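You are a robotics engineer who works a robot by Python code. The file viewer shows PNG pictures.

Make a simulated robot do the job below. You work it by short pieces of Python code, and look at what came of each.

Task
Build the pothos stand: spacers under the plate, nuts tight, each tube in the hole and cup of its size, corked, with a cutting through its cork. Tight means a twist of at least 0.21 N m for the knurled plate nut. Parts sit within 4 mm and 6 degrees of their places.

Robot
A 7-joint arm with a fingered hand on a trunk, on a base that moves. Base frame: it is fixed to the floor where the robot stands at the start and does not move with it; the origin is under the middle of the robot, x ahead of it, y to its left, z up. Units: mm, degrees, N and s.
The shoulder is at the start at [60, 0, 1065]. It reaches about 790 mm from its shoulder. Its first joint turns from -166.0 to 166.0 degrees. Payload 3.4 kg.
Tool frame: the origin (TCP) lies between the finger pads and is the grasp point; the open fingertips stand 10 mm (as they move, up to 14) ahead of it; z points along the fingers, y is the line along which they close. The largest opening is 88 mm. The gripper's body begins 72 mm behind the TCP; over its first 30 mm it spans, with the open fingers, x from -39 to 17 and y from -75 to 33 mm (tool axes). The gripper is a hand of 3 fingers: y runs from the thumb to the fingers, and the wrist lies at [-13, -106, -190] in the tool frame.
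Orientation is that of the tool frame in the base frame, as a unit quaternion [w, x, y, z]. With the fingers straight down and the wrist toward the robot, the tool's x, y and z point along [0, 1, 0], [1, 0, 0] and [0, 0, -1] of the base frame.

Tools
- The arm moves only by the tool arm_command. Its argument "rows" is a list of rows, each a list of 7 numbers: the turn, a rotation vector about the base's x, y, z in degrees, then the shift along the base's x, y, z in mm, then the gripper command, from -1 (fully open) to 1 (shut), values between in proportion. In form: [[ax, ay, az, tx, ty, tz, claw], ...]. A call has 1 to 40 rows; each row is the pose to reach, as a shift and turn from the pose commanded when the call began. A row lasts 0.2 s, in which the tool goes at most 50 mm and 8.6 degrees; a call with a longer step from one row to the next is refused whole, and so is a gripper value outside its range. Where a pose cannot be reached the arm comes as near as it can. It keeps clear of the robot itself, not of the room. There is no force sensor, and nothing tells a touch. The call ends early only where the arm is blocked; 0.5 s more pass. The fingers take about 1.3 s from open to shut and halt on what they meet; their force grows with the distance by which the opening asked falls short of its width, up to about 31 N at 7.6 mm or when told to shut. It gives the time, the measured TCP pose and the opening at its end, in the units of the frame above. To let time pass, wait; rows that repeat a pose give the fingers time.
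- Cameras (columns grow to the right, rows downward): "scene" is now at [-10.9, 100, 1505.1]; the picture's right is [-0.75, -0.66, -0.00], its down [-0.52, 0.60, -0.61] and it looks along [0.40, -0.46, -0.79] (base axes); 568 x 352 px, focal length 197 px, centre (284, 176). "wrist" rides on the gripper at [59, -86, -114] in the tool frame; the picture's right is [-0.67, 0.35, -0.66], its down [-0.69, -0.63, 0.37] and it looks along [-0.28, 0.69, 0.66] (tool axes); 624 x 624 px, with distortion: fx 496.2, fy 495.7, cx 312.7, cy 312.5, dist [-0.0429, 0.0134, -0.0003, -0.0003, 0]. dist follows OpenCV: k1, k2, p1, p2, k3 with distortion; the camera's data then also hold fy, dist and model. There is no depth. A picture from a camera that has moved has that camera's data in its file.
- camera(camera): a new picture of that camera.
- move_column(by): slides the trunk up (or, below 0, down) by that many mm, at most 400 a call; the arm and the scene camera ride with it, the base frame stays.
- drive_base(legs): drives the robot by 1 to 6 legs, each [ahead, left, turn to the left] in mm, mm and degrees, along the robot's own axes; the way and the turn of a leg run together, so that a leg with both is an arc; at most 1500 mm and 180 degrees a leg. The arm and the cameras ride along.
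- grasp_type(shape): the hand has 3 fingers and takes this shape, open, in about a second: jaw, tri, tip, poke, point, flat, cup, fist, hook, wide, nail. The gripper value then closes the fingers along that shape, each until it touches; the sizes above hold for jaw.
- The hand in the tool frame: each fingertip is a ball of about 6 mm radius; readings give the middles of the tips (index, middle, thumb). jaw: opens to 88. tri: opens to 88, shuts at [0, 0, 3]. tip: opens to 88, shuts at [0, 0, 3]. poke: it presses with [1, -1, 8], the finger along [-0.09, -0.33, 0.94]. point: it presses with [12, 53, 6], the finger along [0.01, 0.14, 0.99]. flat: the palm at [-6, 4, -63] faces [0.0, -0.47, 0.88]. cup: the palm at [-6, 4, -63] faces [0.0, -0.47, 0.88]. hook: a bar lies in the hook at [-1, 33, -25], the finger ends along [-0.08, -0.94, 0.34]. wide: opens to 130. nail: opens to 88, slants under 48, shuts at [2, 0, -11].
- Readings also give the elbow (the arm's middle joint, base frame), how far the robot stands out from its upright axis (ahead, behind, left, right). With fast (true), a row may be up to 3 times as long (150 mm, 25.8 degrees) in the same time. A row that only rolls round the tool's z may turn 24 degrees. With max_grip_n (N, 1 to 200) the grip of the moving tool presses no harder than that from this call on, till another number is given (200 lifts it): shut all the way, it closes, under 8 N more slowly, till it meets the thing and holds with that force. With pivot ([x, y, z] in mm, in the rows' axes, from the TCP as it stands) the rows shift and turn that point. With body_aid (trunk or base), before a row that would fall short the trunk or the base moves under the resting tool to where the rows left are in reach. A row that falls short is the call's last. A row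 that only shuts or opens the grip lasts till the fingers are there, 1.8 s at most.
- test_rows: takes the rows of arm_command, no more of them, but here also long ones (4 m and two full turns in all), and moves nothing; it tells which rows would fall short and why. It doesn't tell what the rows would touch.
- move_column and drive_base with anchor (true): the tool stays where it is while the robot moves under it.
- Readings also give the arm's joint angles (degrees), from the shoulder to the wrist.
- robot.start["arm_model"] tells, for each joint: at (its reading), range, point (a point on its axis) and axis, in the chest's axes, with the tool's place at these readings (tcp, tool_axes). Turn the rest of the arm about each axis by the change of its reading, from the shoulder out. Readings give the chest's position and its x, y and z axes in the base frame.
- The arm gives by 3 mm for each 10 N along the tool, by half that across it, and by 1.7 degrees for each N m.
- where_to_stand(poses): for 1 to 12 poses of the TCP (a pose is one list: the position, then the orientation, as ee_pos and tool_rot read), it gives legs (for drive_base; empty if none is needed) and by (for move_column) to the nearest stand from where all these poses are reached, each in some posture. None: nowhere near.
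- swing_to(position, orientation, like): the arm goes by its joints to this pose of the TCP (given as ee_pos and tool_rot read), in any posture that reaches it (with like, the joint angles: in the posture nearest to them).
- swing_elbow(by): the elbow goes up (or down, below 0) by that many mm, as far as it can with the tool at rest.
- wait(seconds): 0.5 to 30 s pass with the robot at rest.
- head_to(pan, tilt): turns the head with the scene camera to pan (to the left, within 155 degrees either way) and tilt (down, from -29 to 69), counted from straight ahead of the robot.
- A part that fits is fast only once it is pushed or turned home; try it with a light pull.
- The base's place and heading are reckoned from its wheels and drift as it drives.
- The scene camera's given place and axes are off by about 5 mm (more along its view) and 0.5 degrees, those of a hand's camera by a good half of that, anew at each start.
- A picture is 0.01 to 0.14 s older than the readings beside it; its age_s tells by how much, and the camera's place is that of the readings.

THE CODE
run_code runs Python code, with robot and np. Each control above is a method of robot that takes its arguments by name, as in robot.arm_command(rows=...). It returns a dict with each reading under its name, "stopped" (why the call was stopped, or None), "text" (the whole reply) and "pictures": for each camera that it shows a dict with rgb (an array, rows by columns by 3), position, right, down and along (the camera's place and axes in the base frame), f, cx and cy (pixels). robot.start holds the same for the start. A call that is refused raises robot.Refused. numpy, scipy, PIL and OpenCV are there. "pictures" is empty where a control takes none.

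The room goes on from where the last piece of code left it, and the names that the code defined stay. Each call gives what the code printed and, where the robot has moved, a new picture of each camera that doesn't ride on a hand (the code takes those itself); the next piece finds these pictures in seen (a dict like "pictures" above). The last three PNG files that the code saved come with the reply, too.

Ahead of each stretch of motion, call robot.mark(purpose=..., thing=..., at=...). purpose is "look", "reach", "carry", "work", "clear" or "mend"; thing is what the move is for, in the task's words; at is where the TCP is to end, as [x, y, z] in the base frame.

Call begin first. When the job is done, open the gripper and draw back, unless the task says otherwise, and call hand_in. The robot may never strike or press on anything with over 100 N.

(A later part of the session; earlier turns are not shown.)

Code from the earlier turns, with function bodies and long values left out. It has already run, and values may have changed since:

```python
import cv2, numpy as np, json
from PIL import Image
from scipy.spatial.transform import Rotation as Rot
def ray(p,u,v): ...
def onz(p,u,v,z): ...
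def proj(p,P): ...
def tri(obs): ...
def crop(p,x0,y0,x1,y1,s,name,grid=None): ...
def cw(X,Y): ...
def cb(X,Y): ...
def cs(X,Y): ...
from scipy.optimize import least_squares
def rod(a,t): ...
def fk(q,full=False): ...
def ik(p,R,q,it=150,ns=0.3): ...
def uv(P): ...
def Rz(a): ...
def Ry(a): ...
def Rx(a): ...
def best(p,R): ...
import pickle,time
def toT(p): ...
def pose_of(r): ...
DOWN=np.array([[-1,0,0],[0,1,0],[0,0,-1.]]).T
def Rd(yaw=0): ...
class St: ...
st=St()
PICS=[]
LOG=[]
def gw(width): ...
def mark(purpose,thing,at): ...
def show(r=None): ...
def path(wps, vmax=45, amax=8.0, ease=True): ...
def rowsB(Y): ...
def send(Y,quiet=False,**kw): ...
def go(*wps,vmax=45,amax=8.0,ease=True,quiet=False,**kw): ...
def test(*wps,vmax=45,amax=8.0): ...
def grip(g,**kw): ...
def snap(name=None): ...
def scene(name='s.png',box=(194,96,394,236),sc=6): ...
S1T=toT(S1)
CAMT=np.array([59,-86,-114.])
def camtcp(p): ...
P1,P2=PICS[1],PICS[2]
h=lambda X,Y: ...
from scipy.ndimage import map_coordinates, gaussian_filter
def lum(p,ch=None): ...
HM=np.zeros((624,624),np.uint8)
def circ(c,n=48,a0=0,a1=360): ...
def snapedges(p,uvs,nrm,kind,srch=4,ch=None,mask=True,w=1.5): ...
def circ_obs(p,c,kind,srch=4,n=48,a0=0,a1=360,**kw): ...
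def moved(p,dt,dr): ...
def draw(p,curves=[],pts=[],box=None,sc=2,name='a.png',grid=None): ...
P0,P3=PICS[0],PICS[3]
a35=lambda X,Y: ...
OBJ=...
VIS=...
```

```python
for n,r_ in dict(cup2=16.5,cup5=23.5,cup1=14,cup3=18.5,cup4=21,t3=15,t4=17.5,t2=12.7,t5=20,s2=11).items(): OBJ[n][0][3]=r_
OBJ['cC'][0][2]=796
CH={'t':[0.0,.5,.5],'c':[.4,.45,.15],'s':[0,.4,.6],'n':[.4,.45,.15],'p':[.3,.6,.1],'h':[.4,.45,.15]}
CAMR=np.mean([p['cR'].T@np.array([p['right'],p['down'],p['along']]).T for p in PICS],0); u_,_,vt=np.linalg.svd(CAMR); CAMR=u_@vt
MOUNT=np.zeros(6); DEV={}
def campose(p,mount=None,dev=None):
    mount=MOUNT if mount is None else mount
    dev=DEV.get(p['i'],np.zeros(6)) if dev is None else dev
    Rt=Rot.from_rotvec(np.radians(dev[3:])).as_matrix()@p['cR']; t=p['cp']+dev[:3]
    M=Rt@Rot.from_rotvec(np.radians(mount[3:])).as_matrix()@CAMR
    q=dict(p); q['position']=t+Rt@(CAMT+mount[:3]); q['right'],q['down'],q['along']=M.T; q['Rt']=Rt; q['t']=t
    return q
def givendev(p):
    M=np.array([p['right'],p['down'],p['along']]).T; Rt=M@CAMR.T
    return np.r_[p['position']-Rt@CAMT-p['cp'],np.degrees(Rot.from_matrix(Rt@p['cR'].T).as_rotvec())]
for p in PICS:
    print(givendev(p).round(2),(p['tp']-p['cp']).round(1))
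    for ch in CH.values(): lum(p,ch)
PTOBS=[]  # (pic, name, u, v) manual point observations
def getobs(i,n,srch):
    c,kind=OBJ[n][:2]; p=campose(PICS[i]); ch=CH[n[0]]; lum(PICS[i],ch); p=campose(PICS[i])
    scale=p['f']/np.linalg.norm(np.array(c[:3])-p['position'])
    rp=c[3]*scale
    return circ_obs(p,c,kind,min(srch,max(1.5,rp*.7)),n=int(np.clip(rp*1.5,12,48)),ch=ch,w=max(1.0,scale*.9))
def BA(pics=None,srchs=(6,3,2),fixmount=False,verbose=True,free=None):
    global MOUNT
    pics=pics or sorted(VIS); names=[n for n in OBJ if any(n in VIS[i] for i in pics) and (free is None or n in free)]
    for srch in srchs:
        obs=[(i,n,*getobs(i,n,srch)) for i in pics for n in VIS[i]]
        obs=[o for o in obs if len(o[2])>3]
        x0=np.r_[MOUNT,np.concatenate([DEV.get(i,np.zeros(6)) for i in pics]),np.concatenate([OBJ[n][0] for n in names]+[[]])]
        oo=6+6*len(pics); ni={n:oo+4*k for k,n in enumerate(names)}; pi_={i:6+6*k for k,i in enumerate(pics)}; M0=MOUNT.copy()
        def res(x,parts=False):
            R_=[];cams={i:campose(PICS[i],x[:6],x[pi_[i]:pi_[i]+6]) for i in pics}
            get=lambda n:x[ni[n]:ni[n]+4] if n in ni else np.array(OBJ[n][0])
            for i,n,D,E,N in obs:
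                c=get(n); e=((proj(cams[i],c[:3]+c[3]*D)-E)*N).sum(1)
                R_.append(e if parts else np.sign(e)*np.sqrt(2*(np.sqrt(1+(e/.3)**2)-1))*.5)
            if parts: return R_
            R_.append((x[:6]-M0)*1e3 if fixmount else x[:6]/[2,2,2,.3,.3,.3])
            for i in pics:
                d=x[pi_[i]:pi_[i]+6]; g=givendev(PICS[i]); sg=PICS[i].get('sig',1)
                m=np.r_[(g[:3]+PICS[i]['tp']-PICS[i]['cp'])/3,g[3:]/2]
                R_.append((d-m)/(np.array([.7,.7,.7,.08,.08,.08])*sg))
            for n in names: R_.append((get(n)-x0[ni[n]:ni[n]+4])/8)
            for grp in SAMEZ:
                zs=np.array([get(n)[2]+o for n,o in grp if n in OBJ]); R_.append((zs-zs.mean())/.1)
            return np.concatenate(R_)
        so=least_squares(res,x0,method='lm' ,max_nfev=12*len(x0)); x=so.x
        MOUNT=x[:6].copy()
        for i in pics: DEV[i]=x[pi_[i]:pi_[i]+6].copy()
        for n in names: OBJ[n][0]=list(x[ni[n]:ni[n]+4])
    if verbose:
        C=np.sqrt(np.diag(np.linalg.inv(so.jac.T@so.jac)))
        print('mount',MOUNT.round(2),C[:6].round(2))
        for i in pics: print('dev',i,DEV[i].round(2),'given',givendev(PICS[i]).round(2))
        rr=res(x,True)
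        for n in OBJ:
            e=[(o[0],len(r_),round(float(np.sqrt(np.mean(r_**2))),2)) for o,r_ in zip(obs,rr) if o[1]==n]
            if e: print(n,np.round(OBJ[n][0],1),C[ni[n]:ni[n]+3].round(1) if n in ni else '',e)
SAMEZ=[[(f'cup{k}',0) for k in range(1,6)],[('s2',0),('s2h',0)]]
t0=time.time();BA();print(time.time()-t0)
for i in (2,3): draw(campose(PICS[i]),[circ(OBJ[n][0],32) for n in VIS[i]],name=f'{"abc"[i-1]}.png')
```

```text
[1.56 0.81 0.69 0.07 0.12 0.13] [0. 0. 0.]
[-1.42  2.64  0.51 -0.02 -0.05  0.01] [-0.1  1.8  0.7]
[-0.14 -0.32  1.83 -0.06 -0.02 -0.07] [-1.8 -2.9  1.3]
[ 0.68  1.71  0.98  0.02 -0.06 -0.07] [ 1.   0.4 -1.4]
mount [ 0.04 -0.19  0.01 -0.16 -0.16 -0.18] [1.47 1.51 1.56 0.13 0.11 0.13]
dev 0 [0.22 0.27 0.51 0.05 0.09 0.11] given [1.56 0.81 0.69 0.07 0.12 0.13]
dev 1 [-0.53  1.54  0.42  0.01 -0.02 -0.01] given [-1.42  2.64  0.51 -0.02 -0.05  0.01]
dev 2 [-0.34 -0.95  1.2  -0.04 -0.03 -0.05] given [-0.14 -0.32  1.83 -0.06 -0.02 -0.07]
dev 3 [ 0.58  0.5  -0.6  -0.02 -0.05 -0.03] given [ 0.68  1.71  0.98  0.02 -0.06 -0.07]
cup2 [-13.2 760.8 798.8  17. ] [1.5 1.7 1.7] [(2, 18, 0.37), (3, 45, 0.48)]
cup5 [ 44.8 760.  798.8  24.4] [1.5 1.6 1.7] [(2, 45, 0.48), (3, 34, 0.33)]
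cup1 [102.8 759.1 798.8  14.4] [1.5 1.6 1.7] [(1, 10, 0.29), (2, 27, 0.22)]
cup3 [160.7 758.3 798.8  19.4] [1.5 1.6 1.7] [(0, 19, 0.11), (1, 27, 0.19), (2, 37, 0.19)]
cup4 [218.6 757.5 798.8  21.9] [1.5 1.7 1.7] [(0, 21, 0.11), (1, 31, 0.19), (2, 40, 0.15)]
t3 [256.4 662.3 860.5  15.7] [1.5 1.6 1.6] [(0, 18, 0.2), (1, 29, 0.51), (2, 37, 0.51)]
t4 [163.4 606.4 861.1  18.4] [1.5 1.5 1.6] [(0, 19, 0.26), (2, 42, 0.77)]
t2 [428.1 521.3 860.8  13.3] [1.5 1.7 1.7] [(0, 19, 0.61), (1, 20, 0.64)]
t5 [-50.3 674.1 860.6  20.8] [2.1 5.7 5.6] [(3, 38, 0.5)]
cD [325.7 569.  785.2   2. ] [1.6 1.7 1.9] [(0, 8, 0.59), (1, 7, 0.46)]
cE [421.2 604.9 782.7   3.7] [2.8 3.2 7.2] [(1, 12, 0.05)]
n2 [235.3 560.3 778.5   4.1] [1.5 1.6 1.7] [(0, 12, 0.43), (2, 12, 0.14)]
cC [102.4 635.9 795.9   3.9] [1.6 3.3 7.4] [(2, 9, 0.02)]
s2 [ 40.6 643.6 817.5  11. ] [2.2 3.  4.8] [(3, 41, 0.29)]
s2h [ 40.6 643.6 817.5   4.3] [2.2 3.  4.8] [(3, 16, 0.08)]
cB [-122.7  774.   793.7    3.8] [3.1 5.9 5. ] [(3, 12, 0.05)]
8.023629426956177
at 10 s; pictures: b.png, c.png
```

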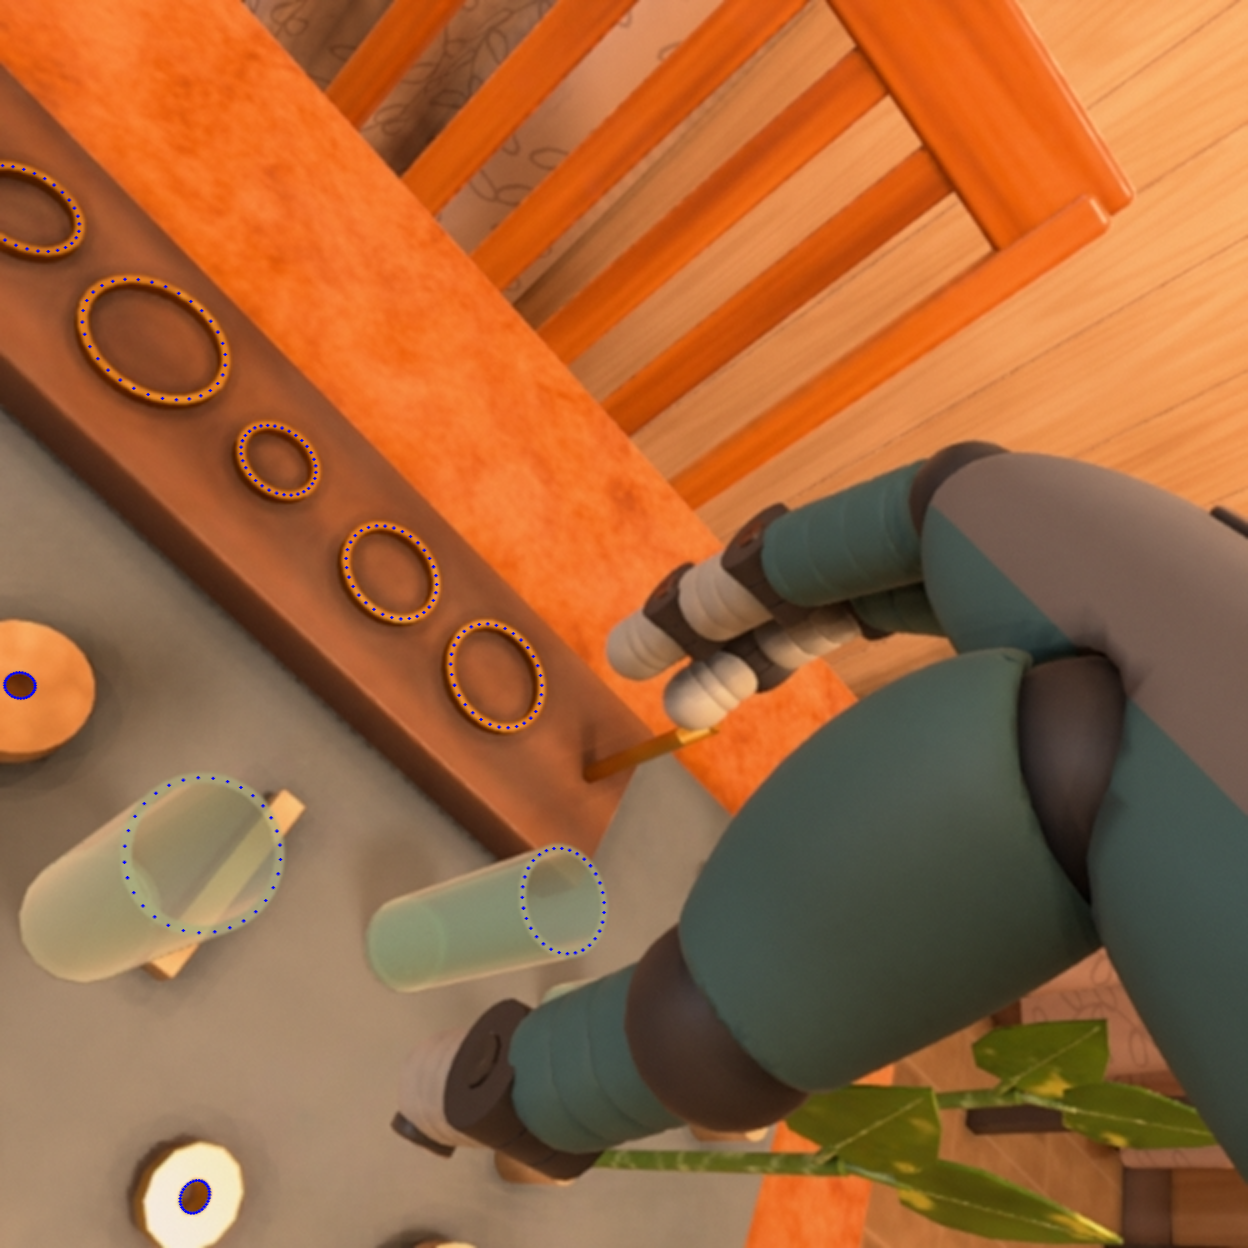

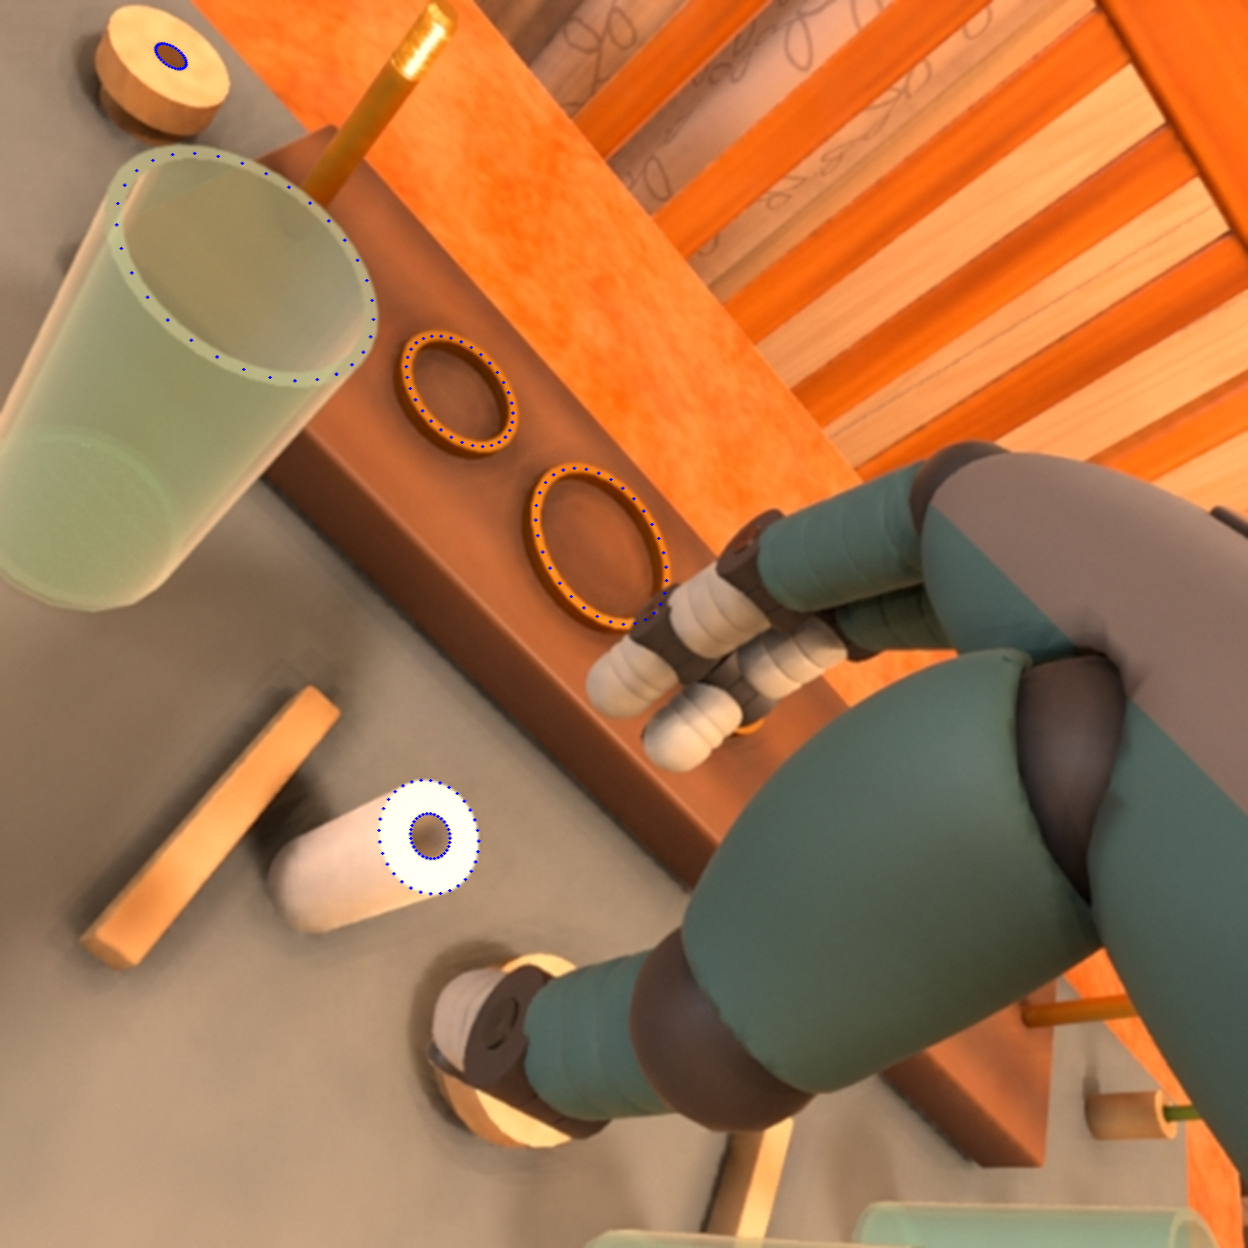

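```python
def sphere(p,c,r,n=24):
    d=np.array(c)-p['position']; d/=np.linalg.norm(d); a=np.cross(d,[0.1,0.2,1]); a/=np.linalg.norm(a); b=np.cross(d,a)
    t=np.linspace(0,2*np.pi,n,endpoint=False); return c+r*(np.cos(t)[:,None]*a+np.sin(t)[:,None]*b)
def cyl(p,c,r,z0,z1,n=12,ax=None):
    d=np.array([c[0],c[1]])-p['position'][:2]; D=np.linalg.norm(d); d/=D; nn=np.array([-d[1],d[0]])
    out=[]
    for sg in (-1,1):
        q=np.array(c[:2])+r*(sg*nn*np.sqrt(max(0,1-(r/D)**2))-d*r/D); out.append(np.c_[np.tile(q,(n,1)),np.linspace(z0,z1,n)])
    return np.vstack(out)
def cylall(p,c,r,z0,z1,n=32): return [cyl(p,c,r,z0,z1),circ([c[0],c[1],z0,r],n),circ([c[0],c[1],z1,r],n)]
def tipsW(p): return p['t']+p['tips']@p['Rt'].T
c3=campose(PICS[3]); c2=campose(PICS[2])
draw(c3,[sphere(c3,x,6) for x in tipsW(c3)]+cylall(c3,OBJ['s2'][0],11,770,817.5),box=(110,300,400,590),sc=4,name='a.png',grid=20)
draw(c2,cylall(c2,OBJ['t3'][0],16.5,770,860.7)+cylall(c2,OBJ['t4'][0],19,770,860.7)+cylall(c2,(276.7,756.7),3.5,794,866,12)+[sphere(c2,x,6) for x in tipsW(c2)],box=(0,300,400,520),sc=3.5,name='b.png',grid=20)
draw(c3,cylall(c3,(-71.2,761.6),3.5,794,866,12),box=(120,0,260,120),sc=8,name='c.png',grid=10)
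print(PICS[3]['tips'])
```

```text
[[  4.7  29.9   3.5]
 [ -8.4  30.4   3.1]
 [ -0.6 -30.1   2.9]]
at 10 s; pictures: a.png, b.png, c.png
```

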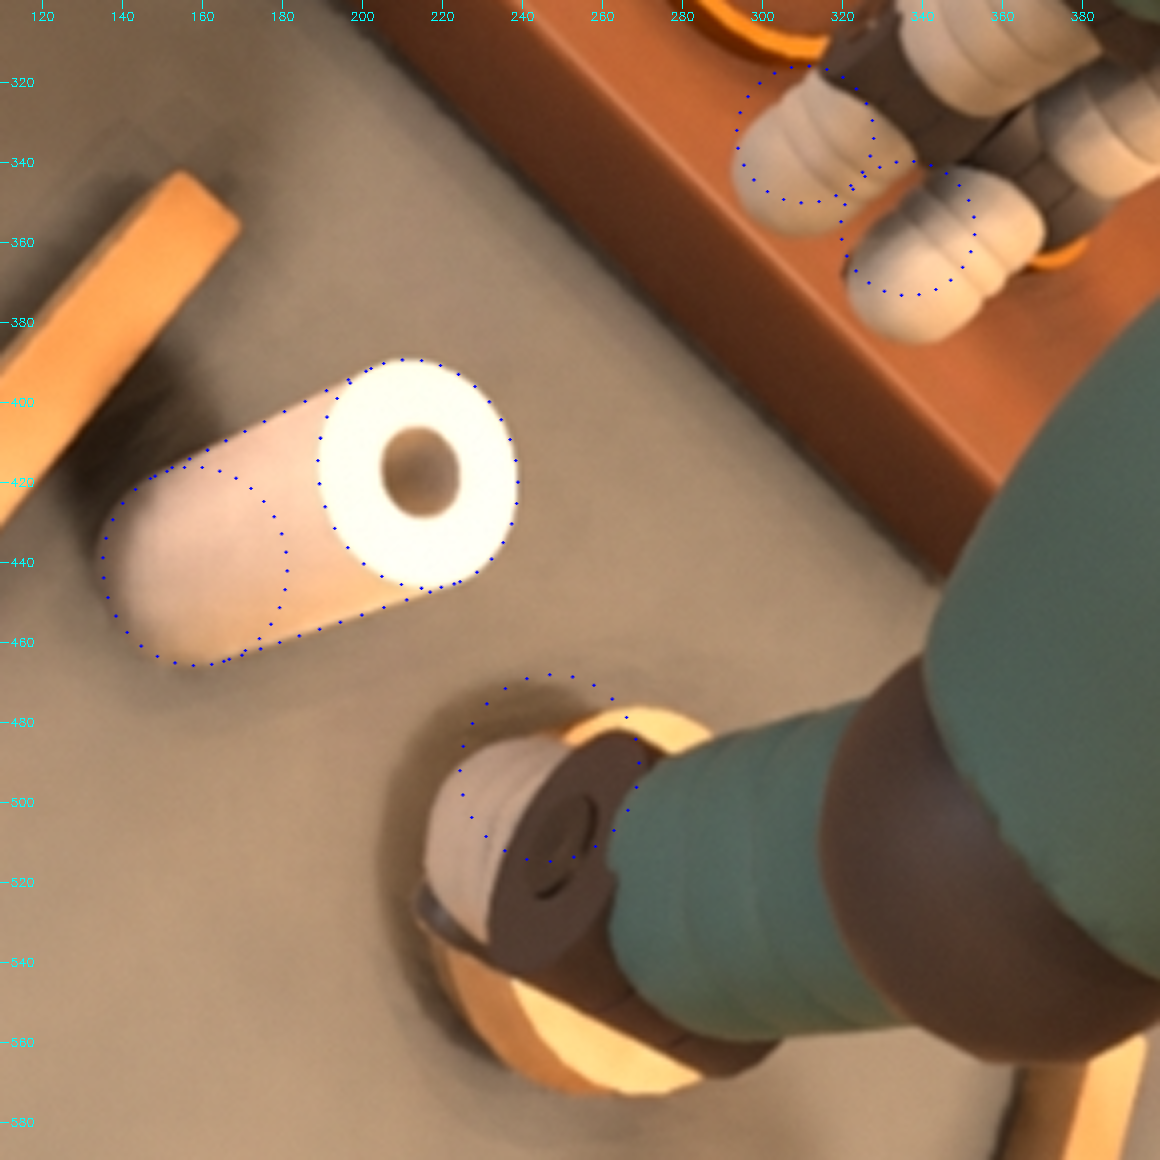

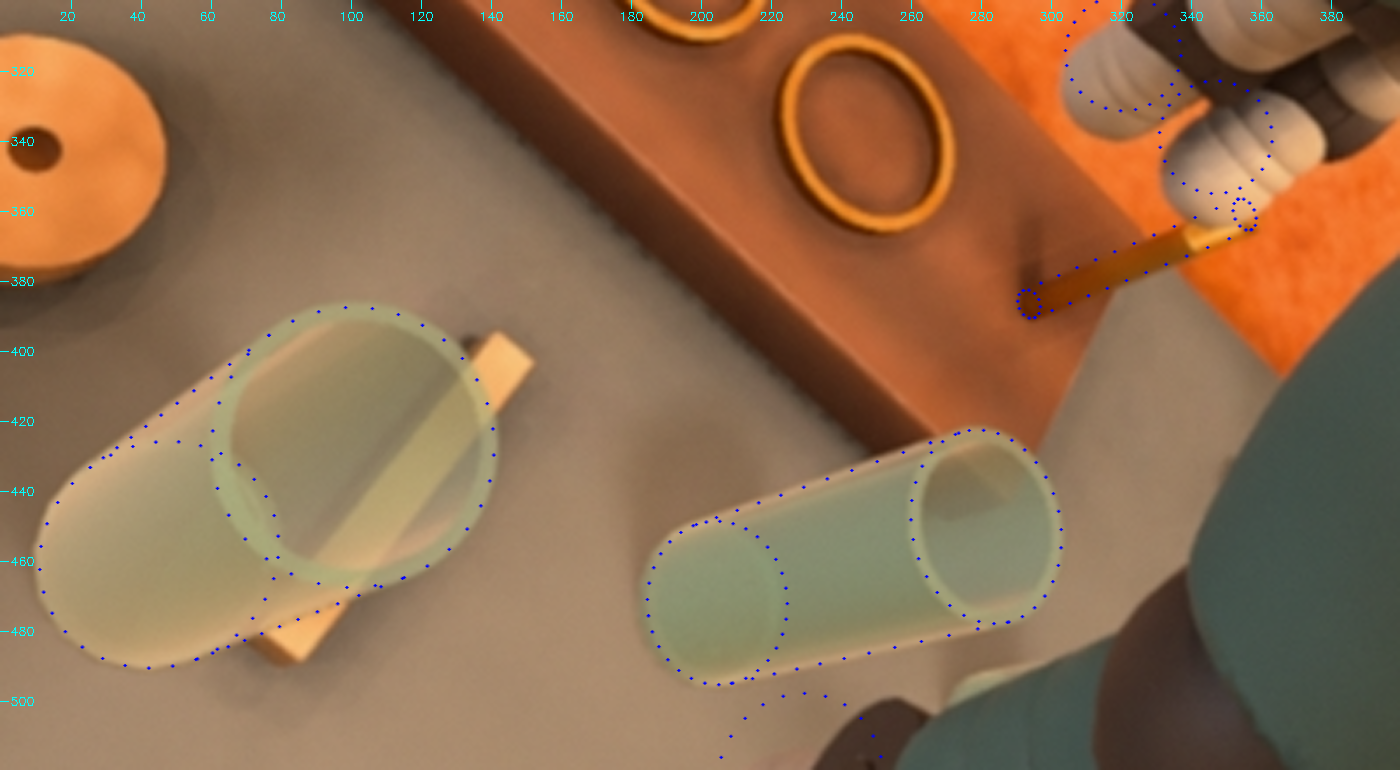

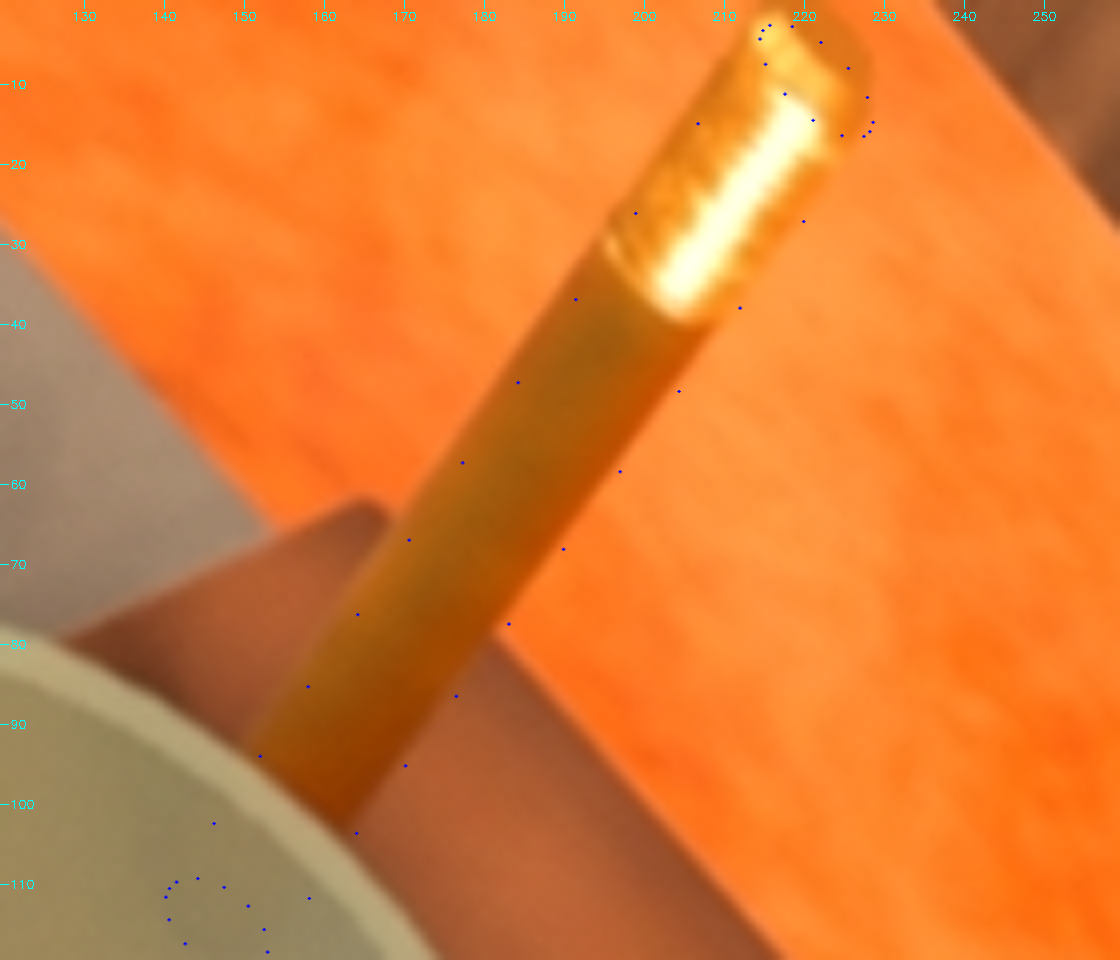

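```python
MPRI=np.array([2.3,2.1,-1.2,0,0,0]); 
def shift_mount(d):
    d=np.array(d,float); MOUNT[:3]+=d
    for n in OBJ: OBJ[n][0]=list(np.array(OBJ[n][0])+np.r_[DOWN@d,0])
shift_mount(MPRI[:3]-MOUNT[:3])
CAMT=CAMT+0  # nominal stays; the prior of the mount moves
import inspect
print(MOUNT,np.round(OBJ['s2'][0],1))
go(((37,644,845),Rd(0),gw(42)),((36.6,645,811),Rd(0),gw(38)),vmax=25)
p=snap(); c=campose(p)
draw(c,[sphere(c,x,6) for x in tipsW(c)]+cylall(c,OBJ['s2'][0],11,770,OBJ['s2'][0][2])+[circ(OBJ[n][0]) for n in ['cup2','cup5']],name='a.png')
```

```text
[ 2.3         2.1        -1.2        -0.15580648 -0.15778291 -0.17678416] [ 38.4 645.9 818.7  11. ]
t 11.2 p [ 37.3 646.2 812.1] dp [0.7 1.2 1.1] dR [-0.22 -0.13 -0.1 ] w 38.2 q [-27.  34. -15. 120.   9.  -9.   7.] stop None
pic 4
at 11 s; pictures: scene, a.png
```

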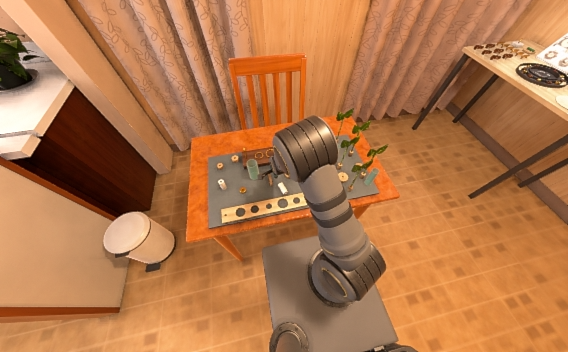

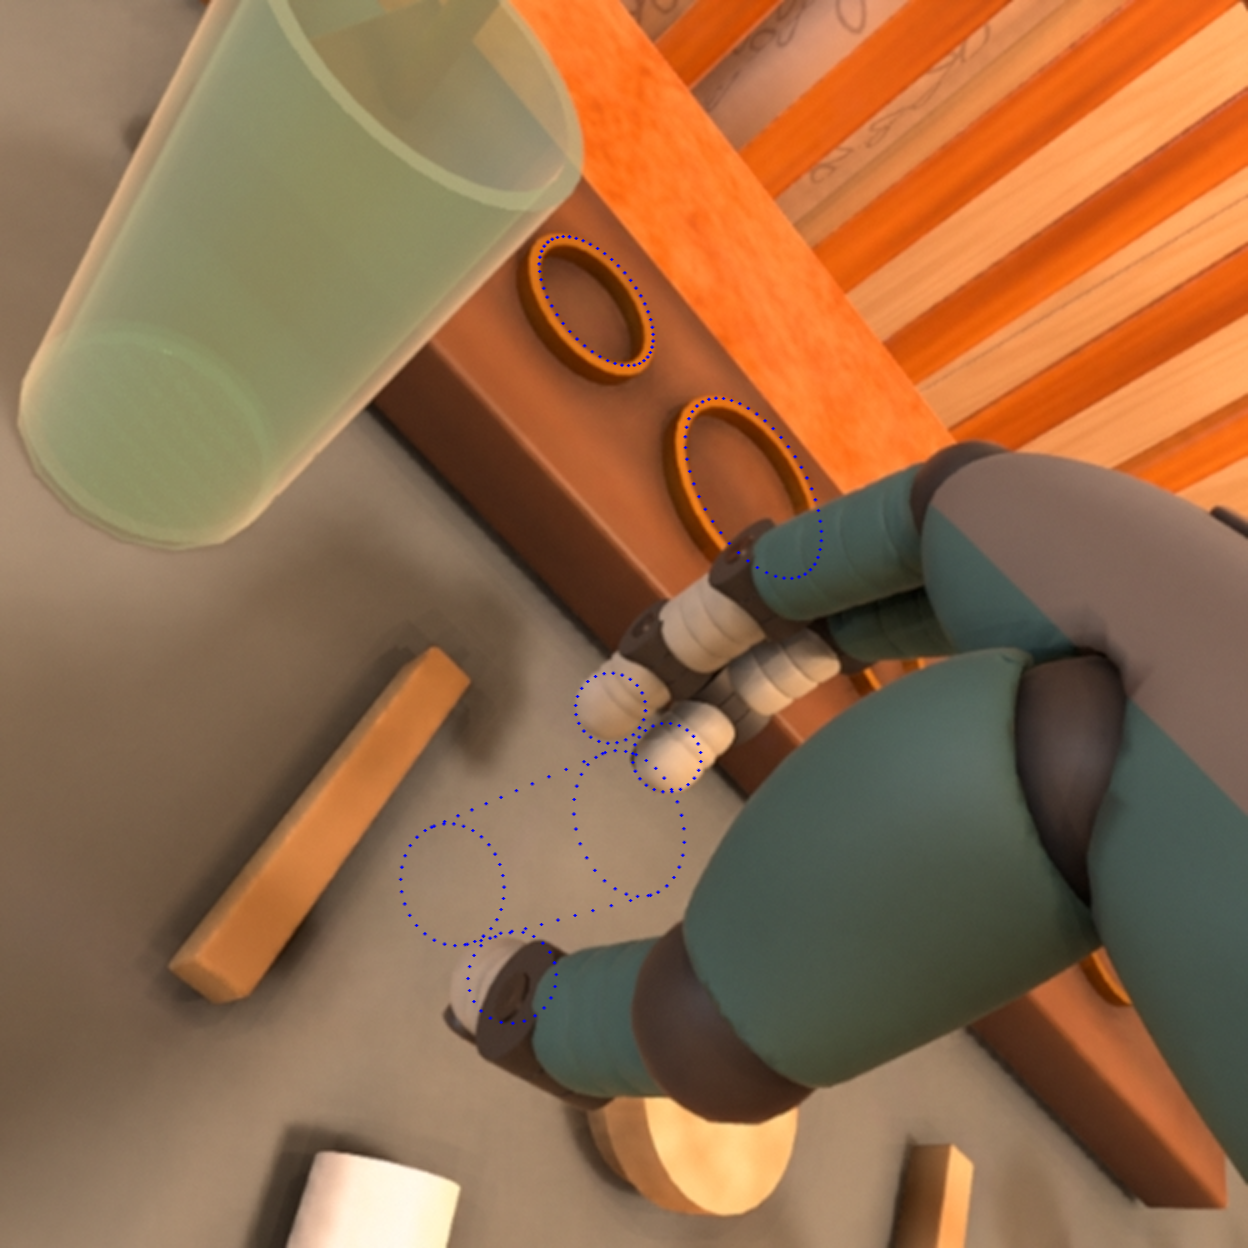

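```python
print(LOG[-2][2]);print(LOG[-1][2])
S2=scene('a.png',(204,126,344,236),9)
VIS[4]=['cup2','cup5']
OBJ['cC'][0][2]=787
c=campose(PICS[4])
print(onz(c,*h(315,1155),785),onz(c,*h(459,1190),785), onz(S2,283,187,781))
crop(PICS[4],180,300,420,624,4,'b.png',20)
```

```text
clock: 9.9
ee_pos: [571.1, -284.1, 866.6]
tool_rot: [-0.001, 0.832, 0.554, -0.002]
grip_width: 48.1
shape: jaw
fingertips: [[4.7, 29.9, 3.5], [-8.4, 30.4, 3.1], [-0.6, -30.1, 2.9]]
joint angles: [-34.0, 23.0, -23.0, 124.3, 1.9, -1.6, 12.7]
elbow: [277.9, -179.1, 1294.0]
joints allow a turn about the tool's z of: [180.0, 0.0]
trunk travel left (down, up): [-538.0, 52.0]
robot x, y, heading: [90.8, -167.6, -23.4]
stands out: [545.0, 269.0, 276.0, 277.0]
chest position: [90.2, -166.1, 1064.1]
chest axes: [[0.9168, -0.3994, 0.0003], [0.3994, 0.9168, -0.0007], [0.0, 0.0008, 1.0]]
head pan, tilt: [-12.0, 55.9]
clock: 11.2
ee_pos: [582.3, -282.6, 812.1]
tool_rot: [-0.001, 0.832, 0.554, -0.002]
grip_width: 38.2
shape: jaw
fingertips: [[4.7, 24.5, 3.6], [-9.2, 25.1, 3.1], [-0.1, -25.6, 1.4]]
joint angles: [-27.4, 34.2, -15.3, 120.3, 8.8, -9.1, 7.3]
elbow: [317.7, -189.5, 1261.4]
joints allow a turn about the tool's z of: [180.0, -210.0]
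trunk travel left (down, up): [-538.0, 52.0]
robot x, y, heading: [90.8, -167.6, -23.4]
stands out: [552.0, 269.0, 276.0, 277.0]
chest position: [90.3, -166.1, 1064.4]
chest axes: [[0.9168, -0.3994, 0.0002], [0.3994, 0.9168, -0.0008], [0.0001, 0.0008, 1.0]]
head pan, tilt: [-12.0, 55.9]
[ 34.78418837 593.46614065 785.        ] [ 57.53818343 600.49379247 785.        ] [ 68.64954031 581.4656733  781.        ]
at 11 s; pictures: a.png, b.png
```

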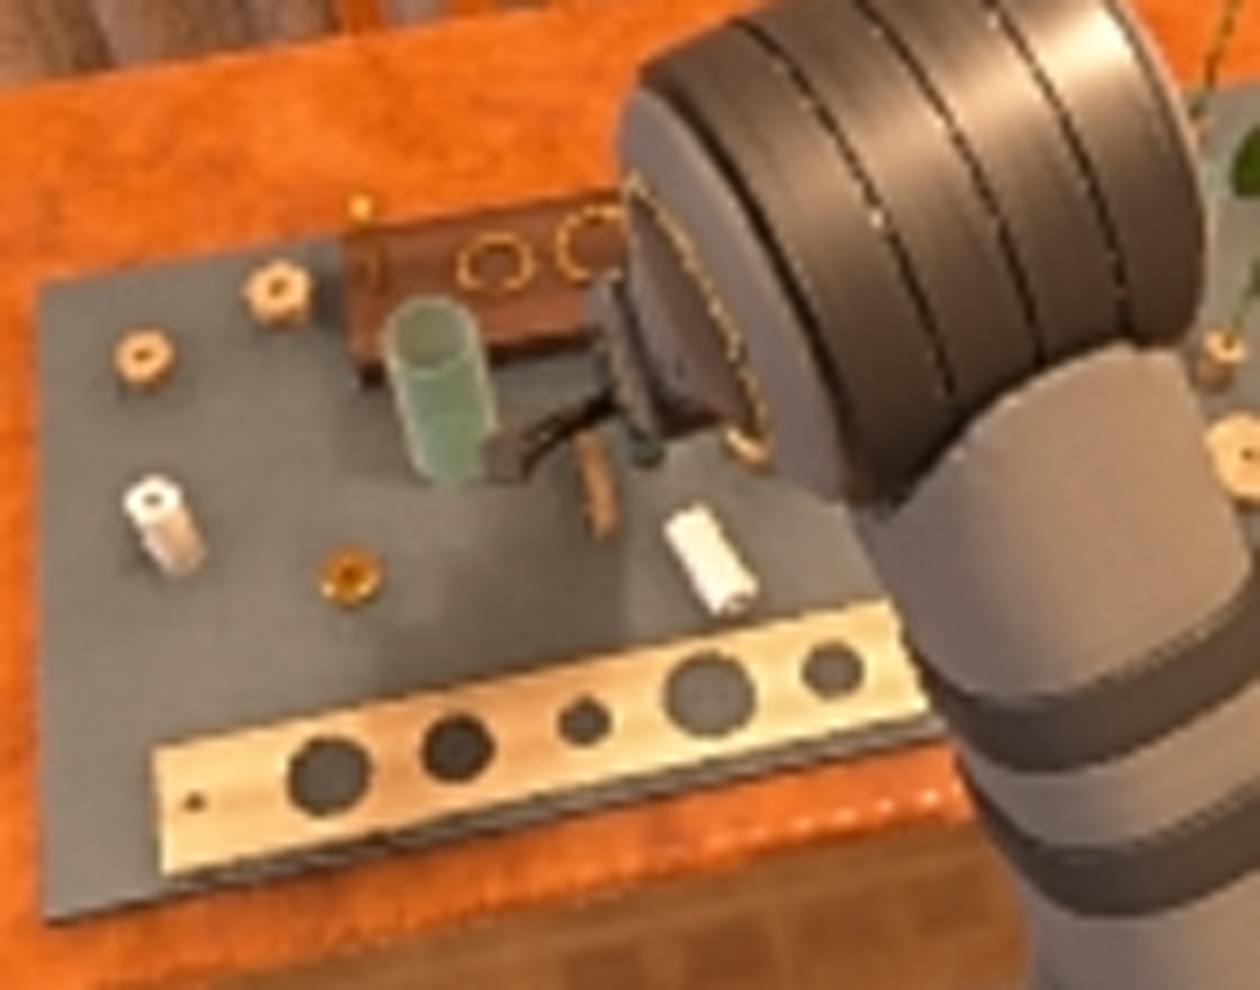

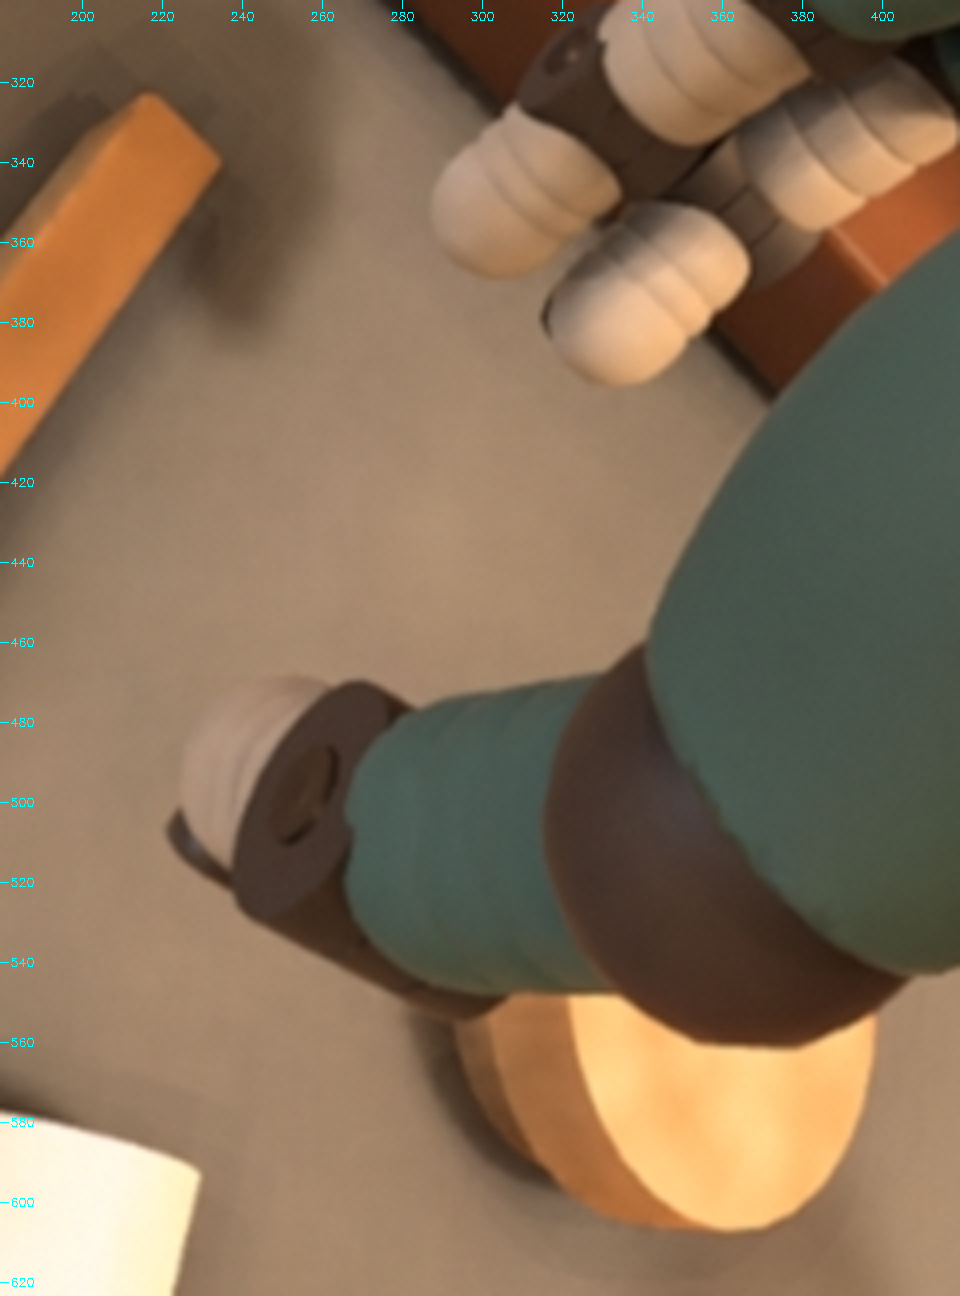

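```python
pn=robot.camera(camera='wrist')['pictures']['wrist']
print(np.abs(pn['rgb'].astype(int)-PICS[4]['rgb'])[560:,140:240].mean())
tiles=[];t2=[]
for i in (1,2,3,4):
    c=campose(PICS[i]); T=tipsW(c); q=proj(c,T)
    x,y=(q[0]+q[1])/2
    tiles.append(draw(c,[sphere(c,x_,6) for x_ in T],box=(int(x)-40,int(y)-40,int(x)+40,int(y)+40),sc=5,name=None))
    x,y=q[2]; y=min(y,583)
    t2.append(draw(c,[sphere(c,x_,6) for x_ in T],box=(int(x)-40,int(y)-40,int(x)+40,int(y)+40),sc=5,name=None))
Image.fromarray(np.vstack([np.hstack(tiles),np.hstack(t2)])).save('a.png')
```

```text
9.93359375
at 11 s; pictures: a.png
```

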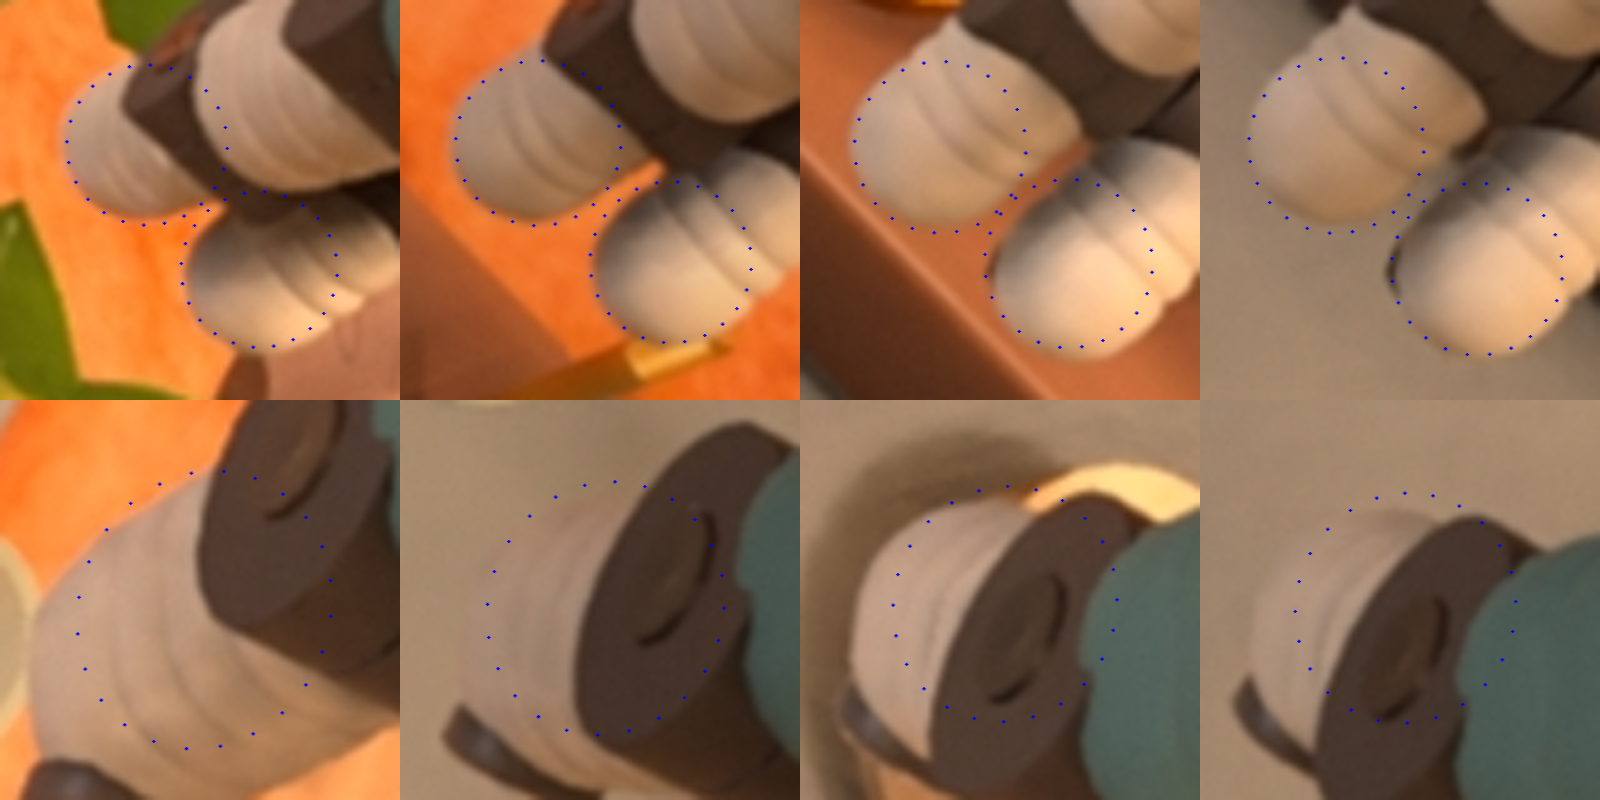

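```python
pn2=robot.camera(camera='wrist')['pictures']['wrist']
Image.fromarray(np.vstack([cv2.resize(x[500:,100:420],None,fx=3,fy=3) for x in (PICS[4]['rgb'],pn['rgb'],pn2['rgb'])])).save('a.png')
S2b=scene('b.png',(254,166,314,206),16)
```

```text
at 11 s; pictures: a.png, b.png
```

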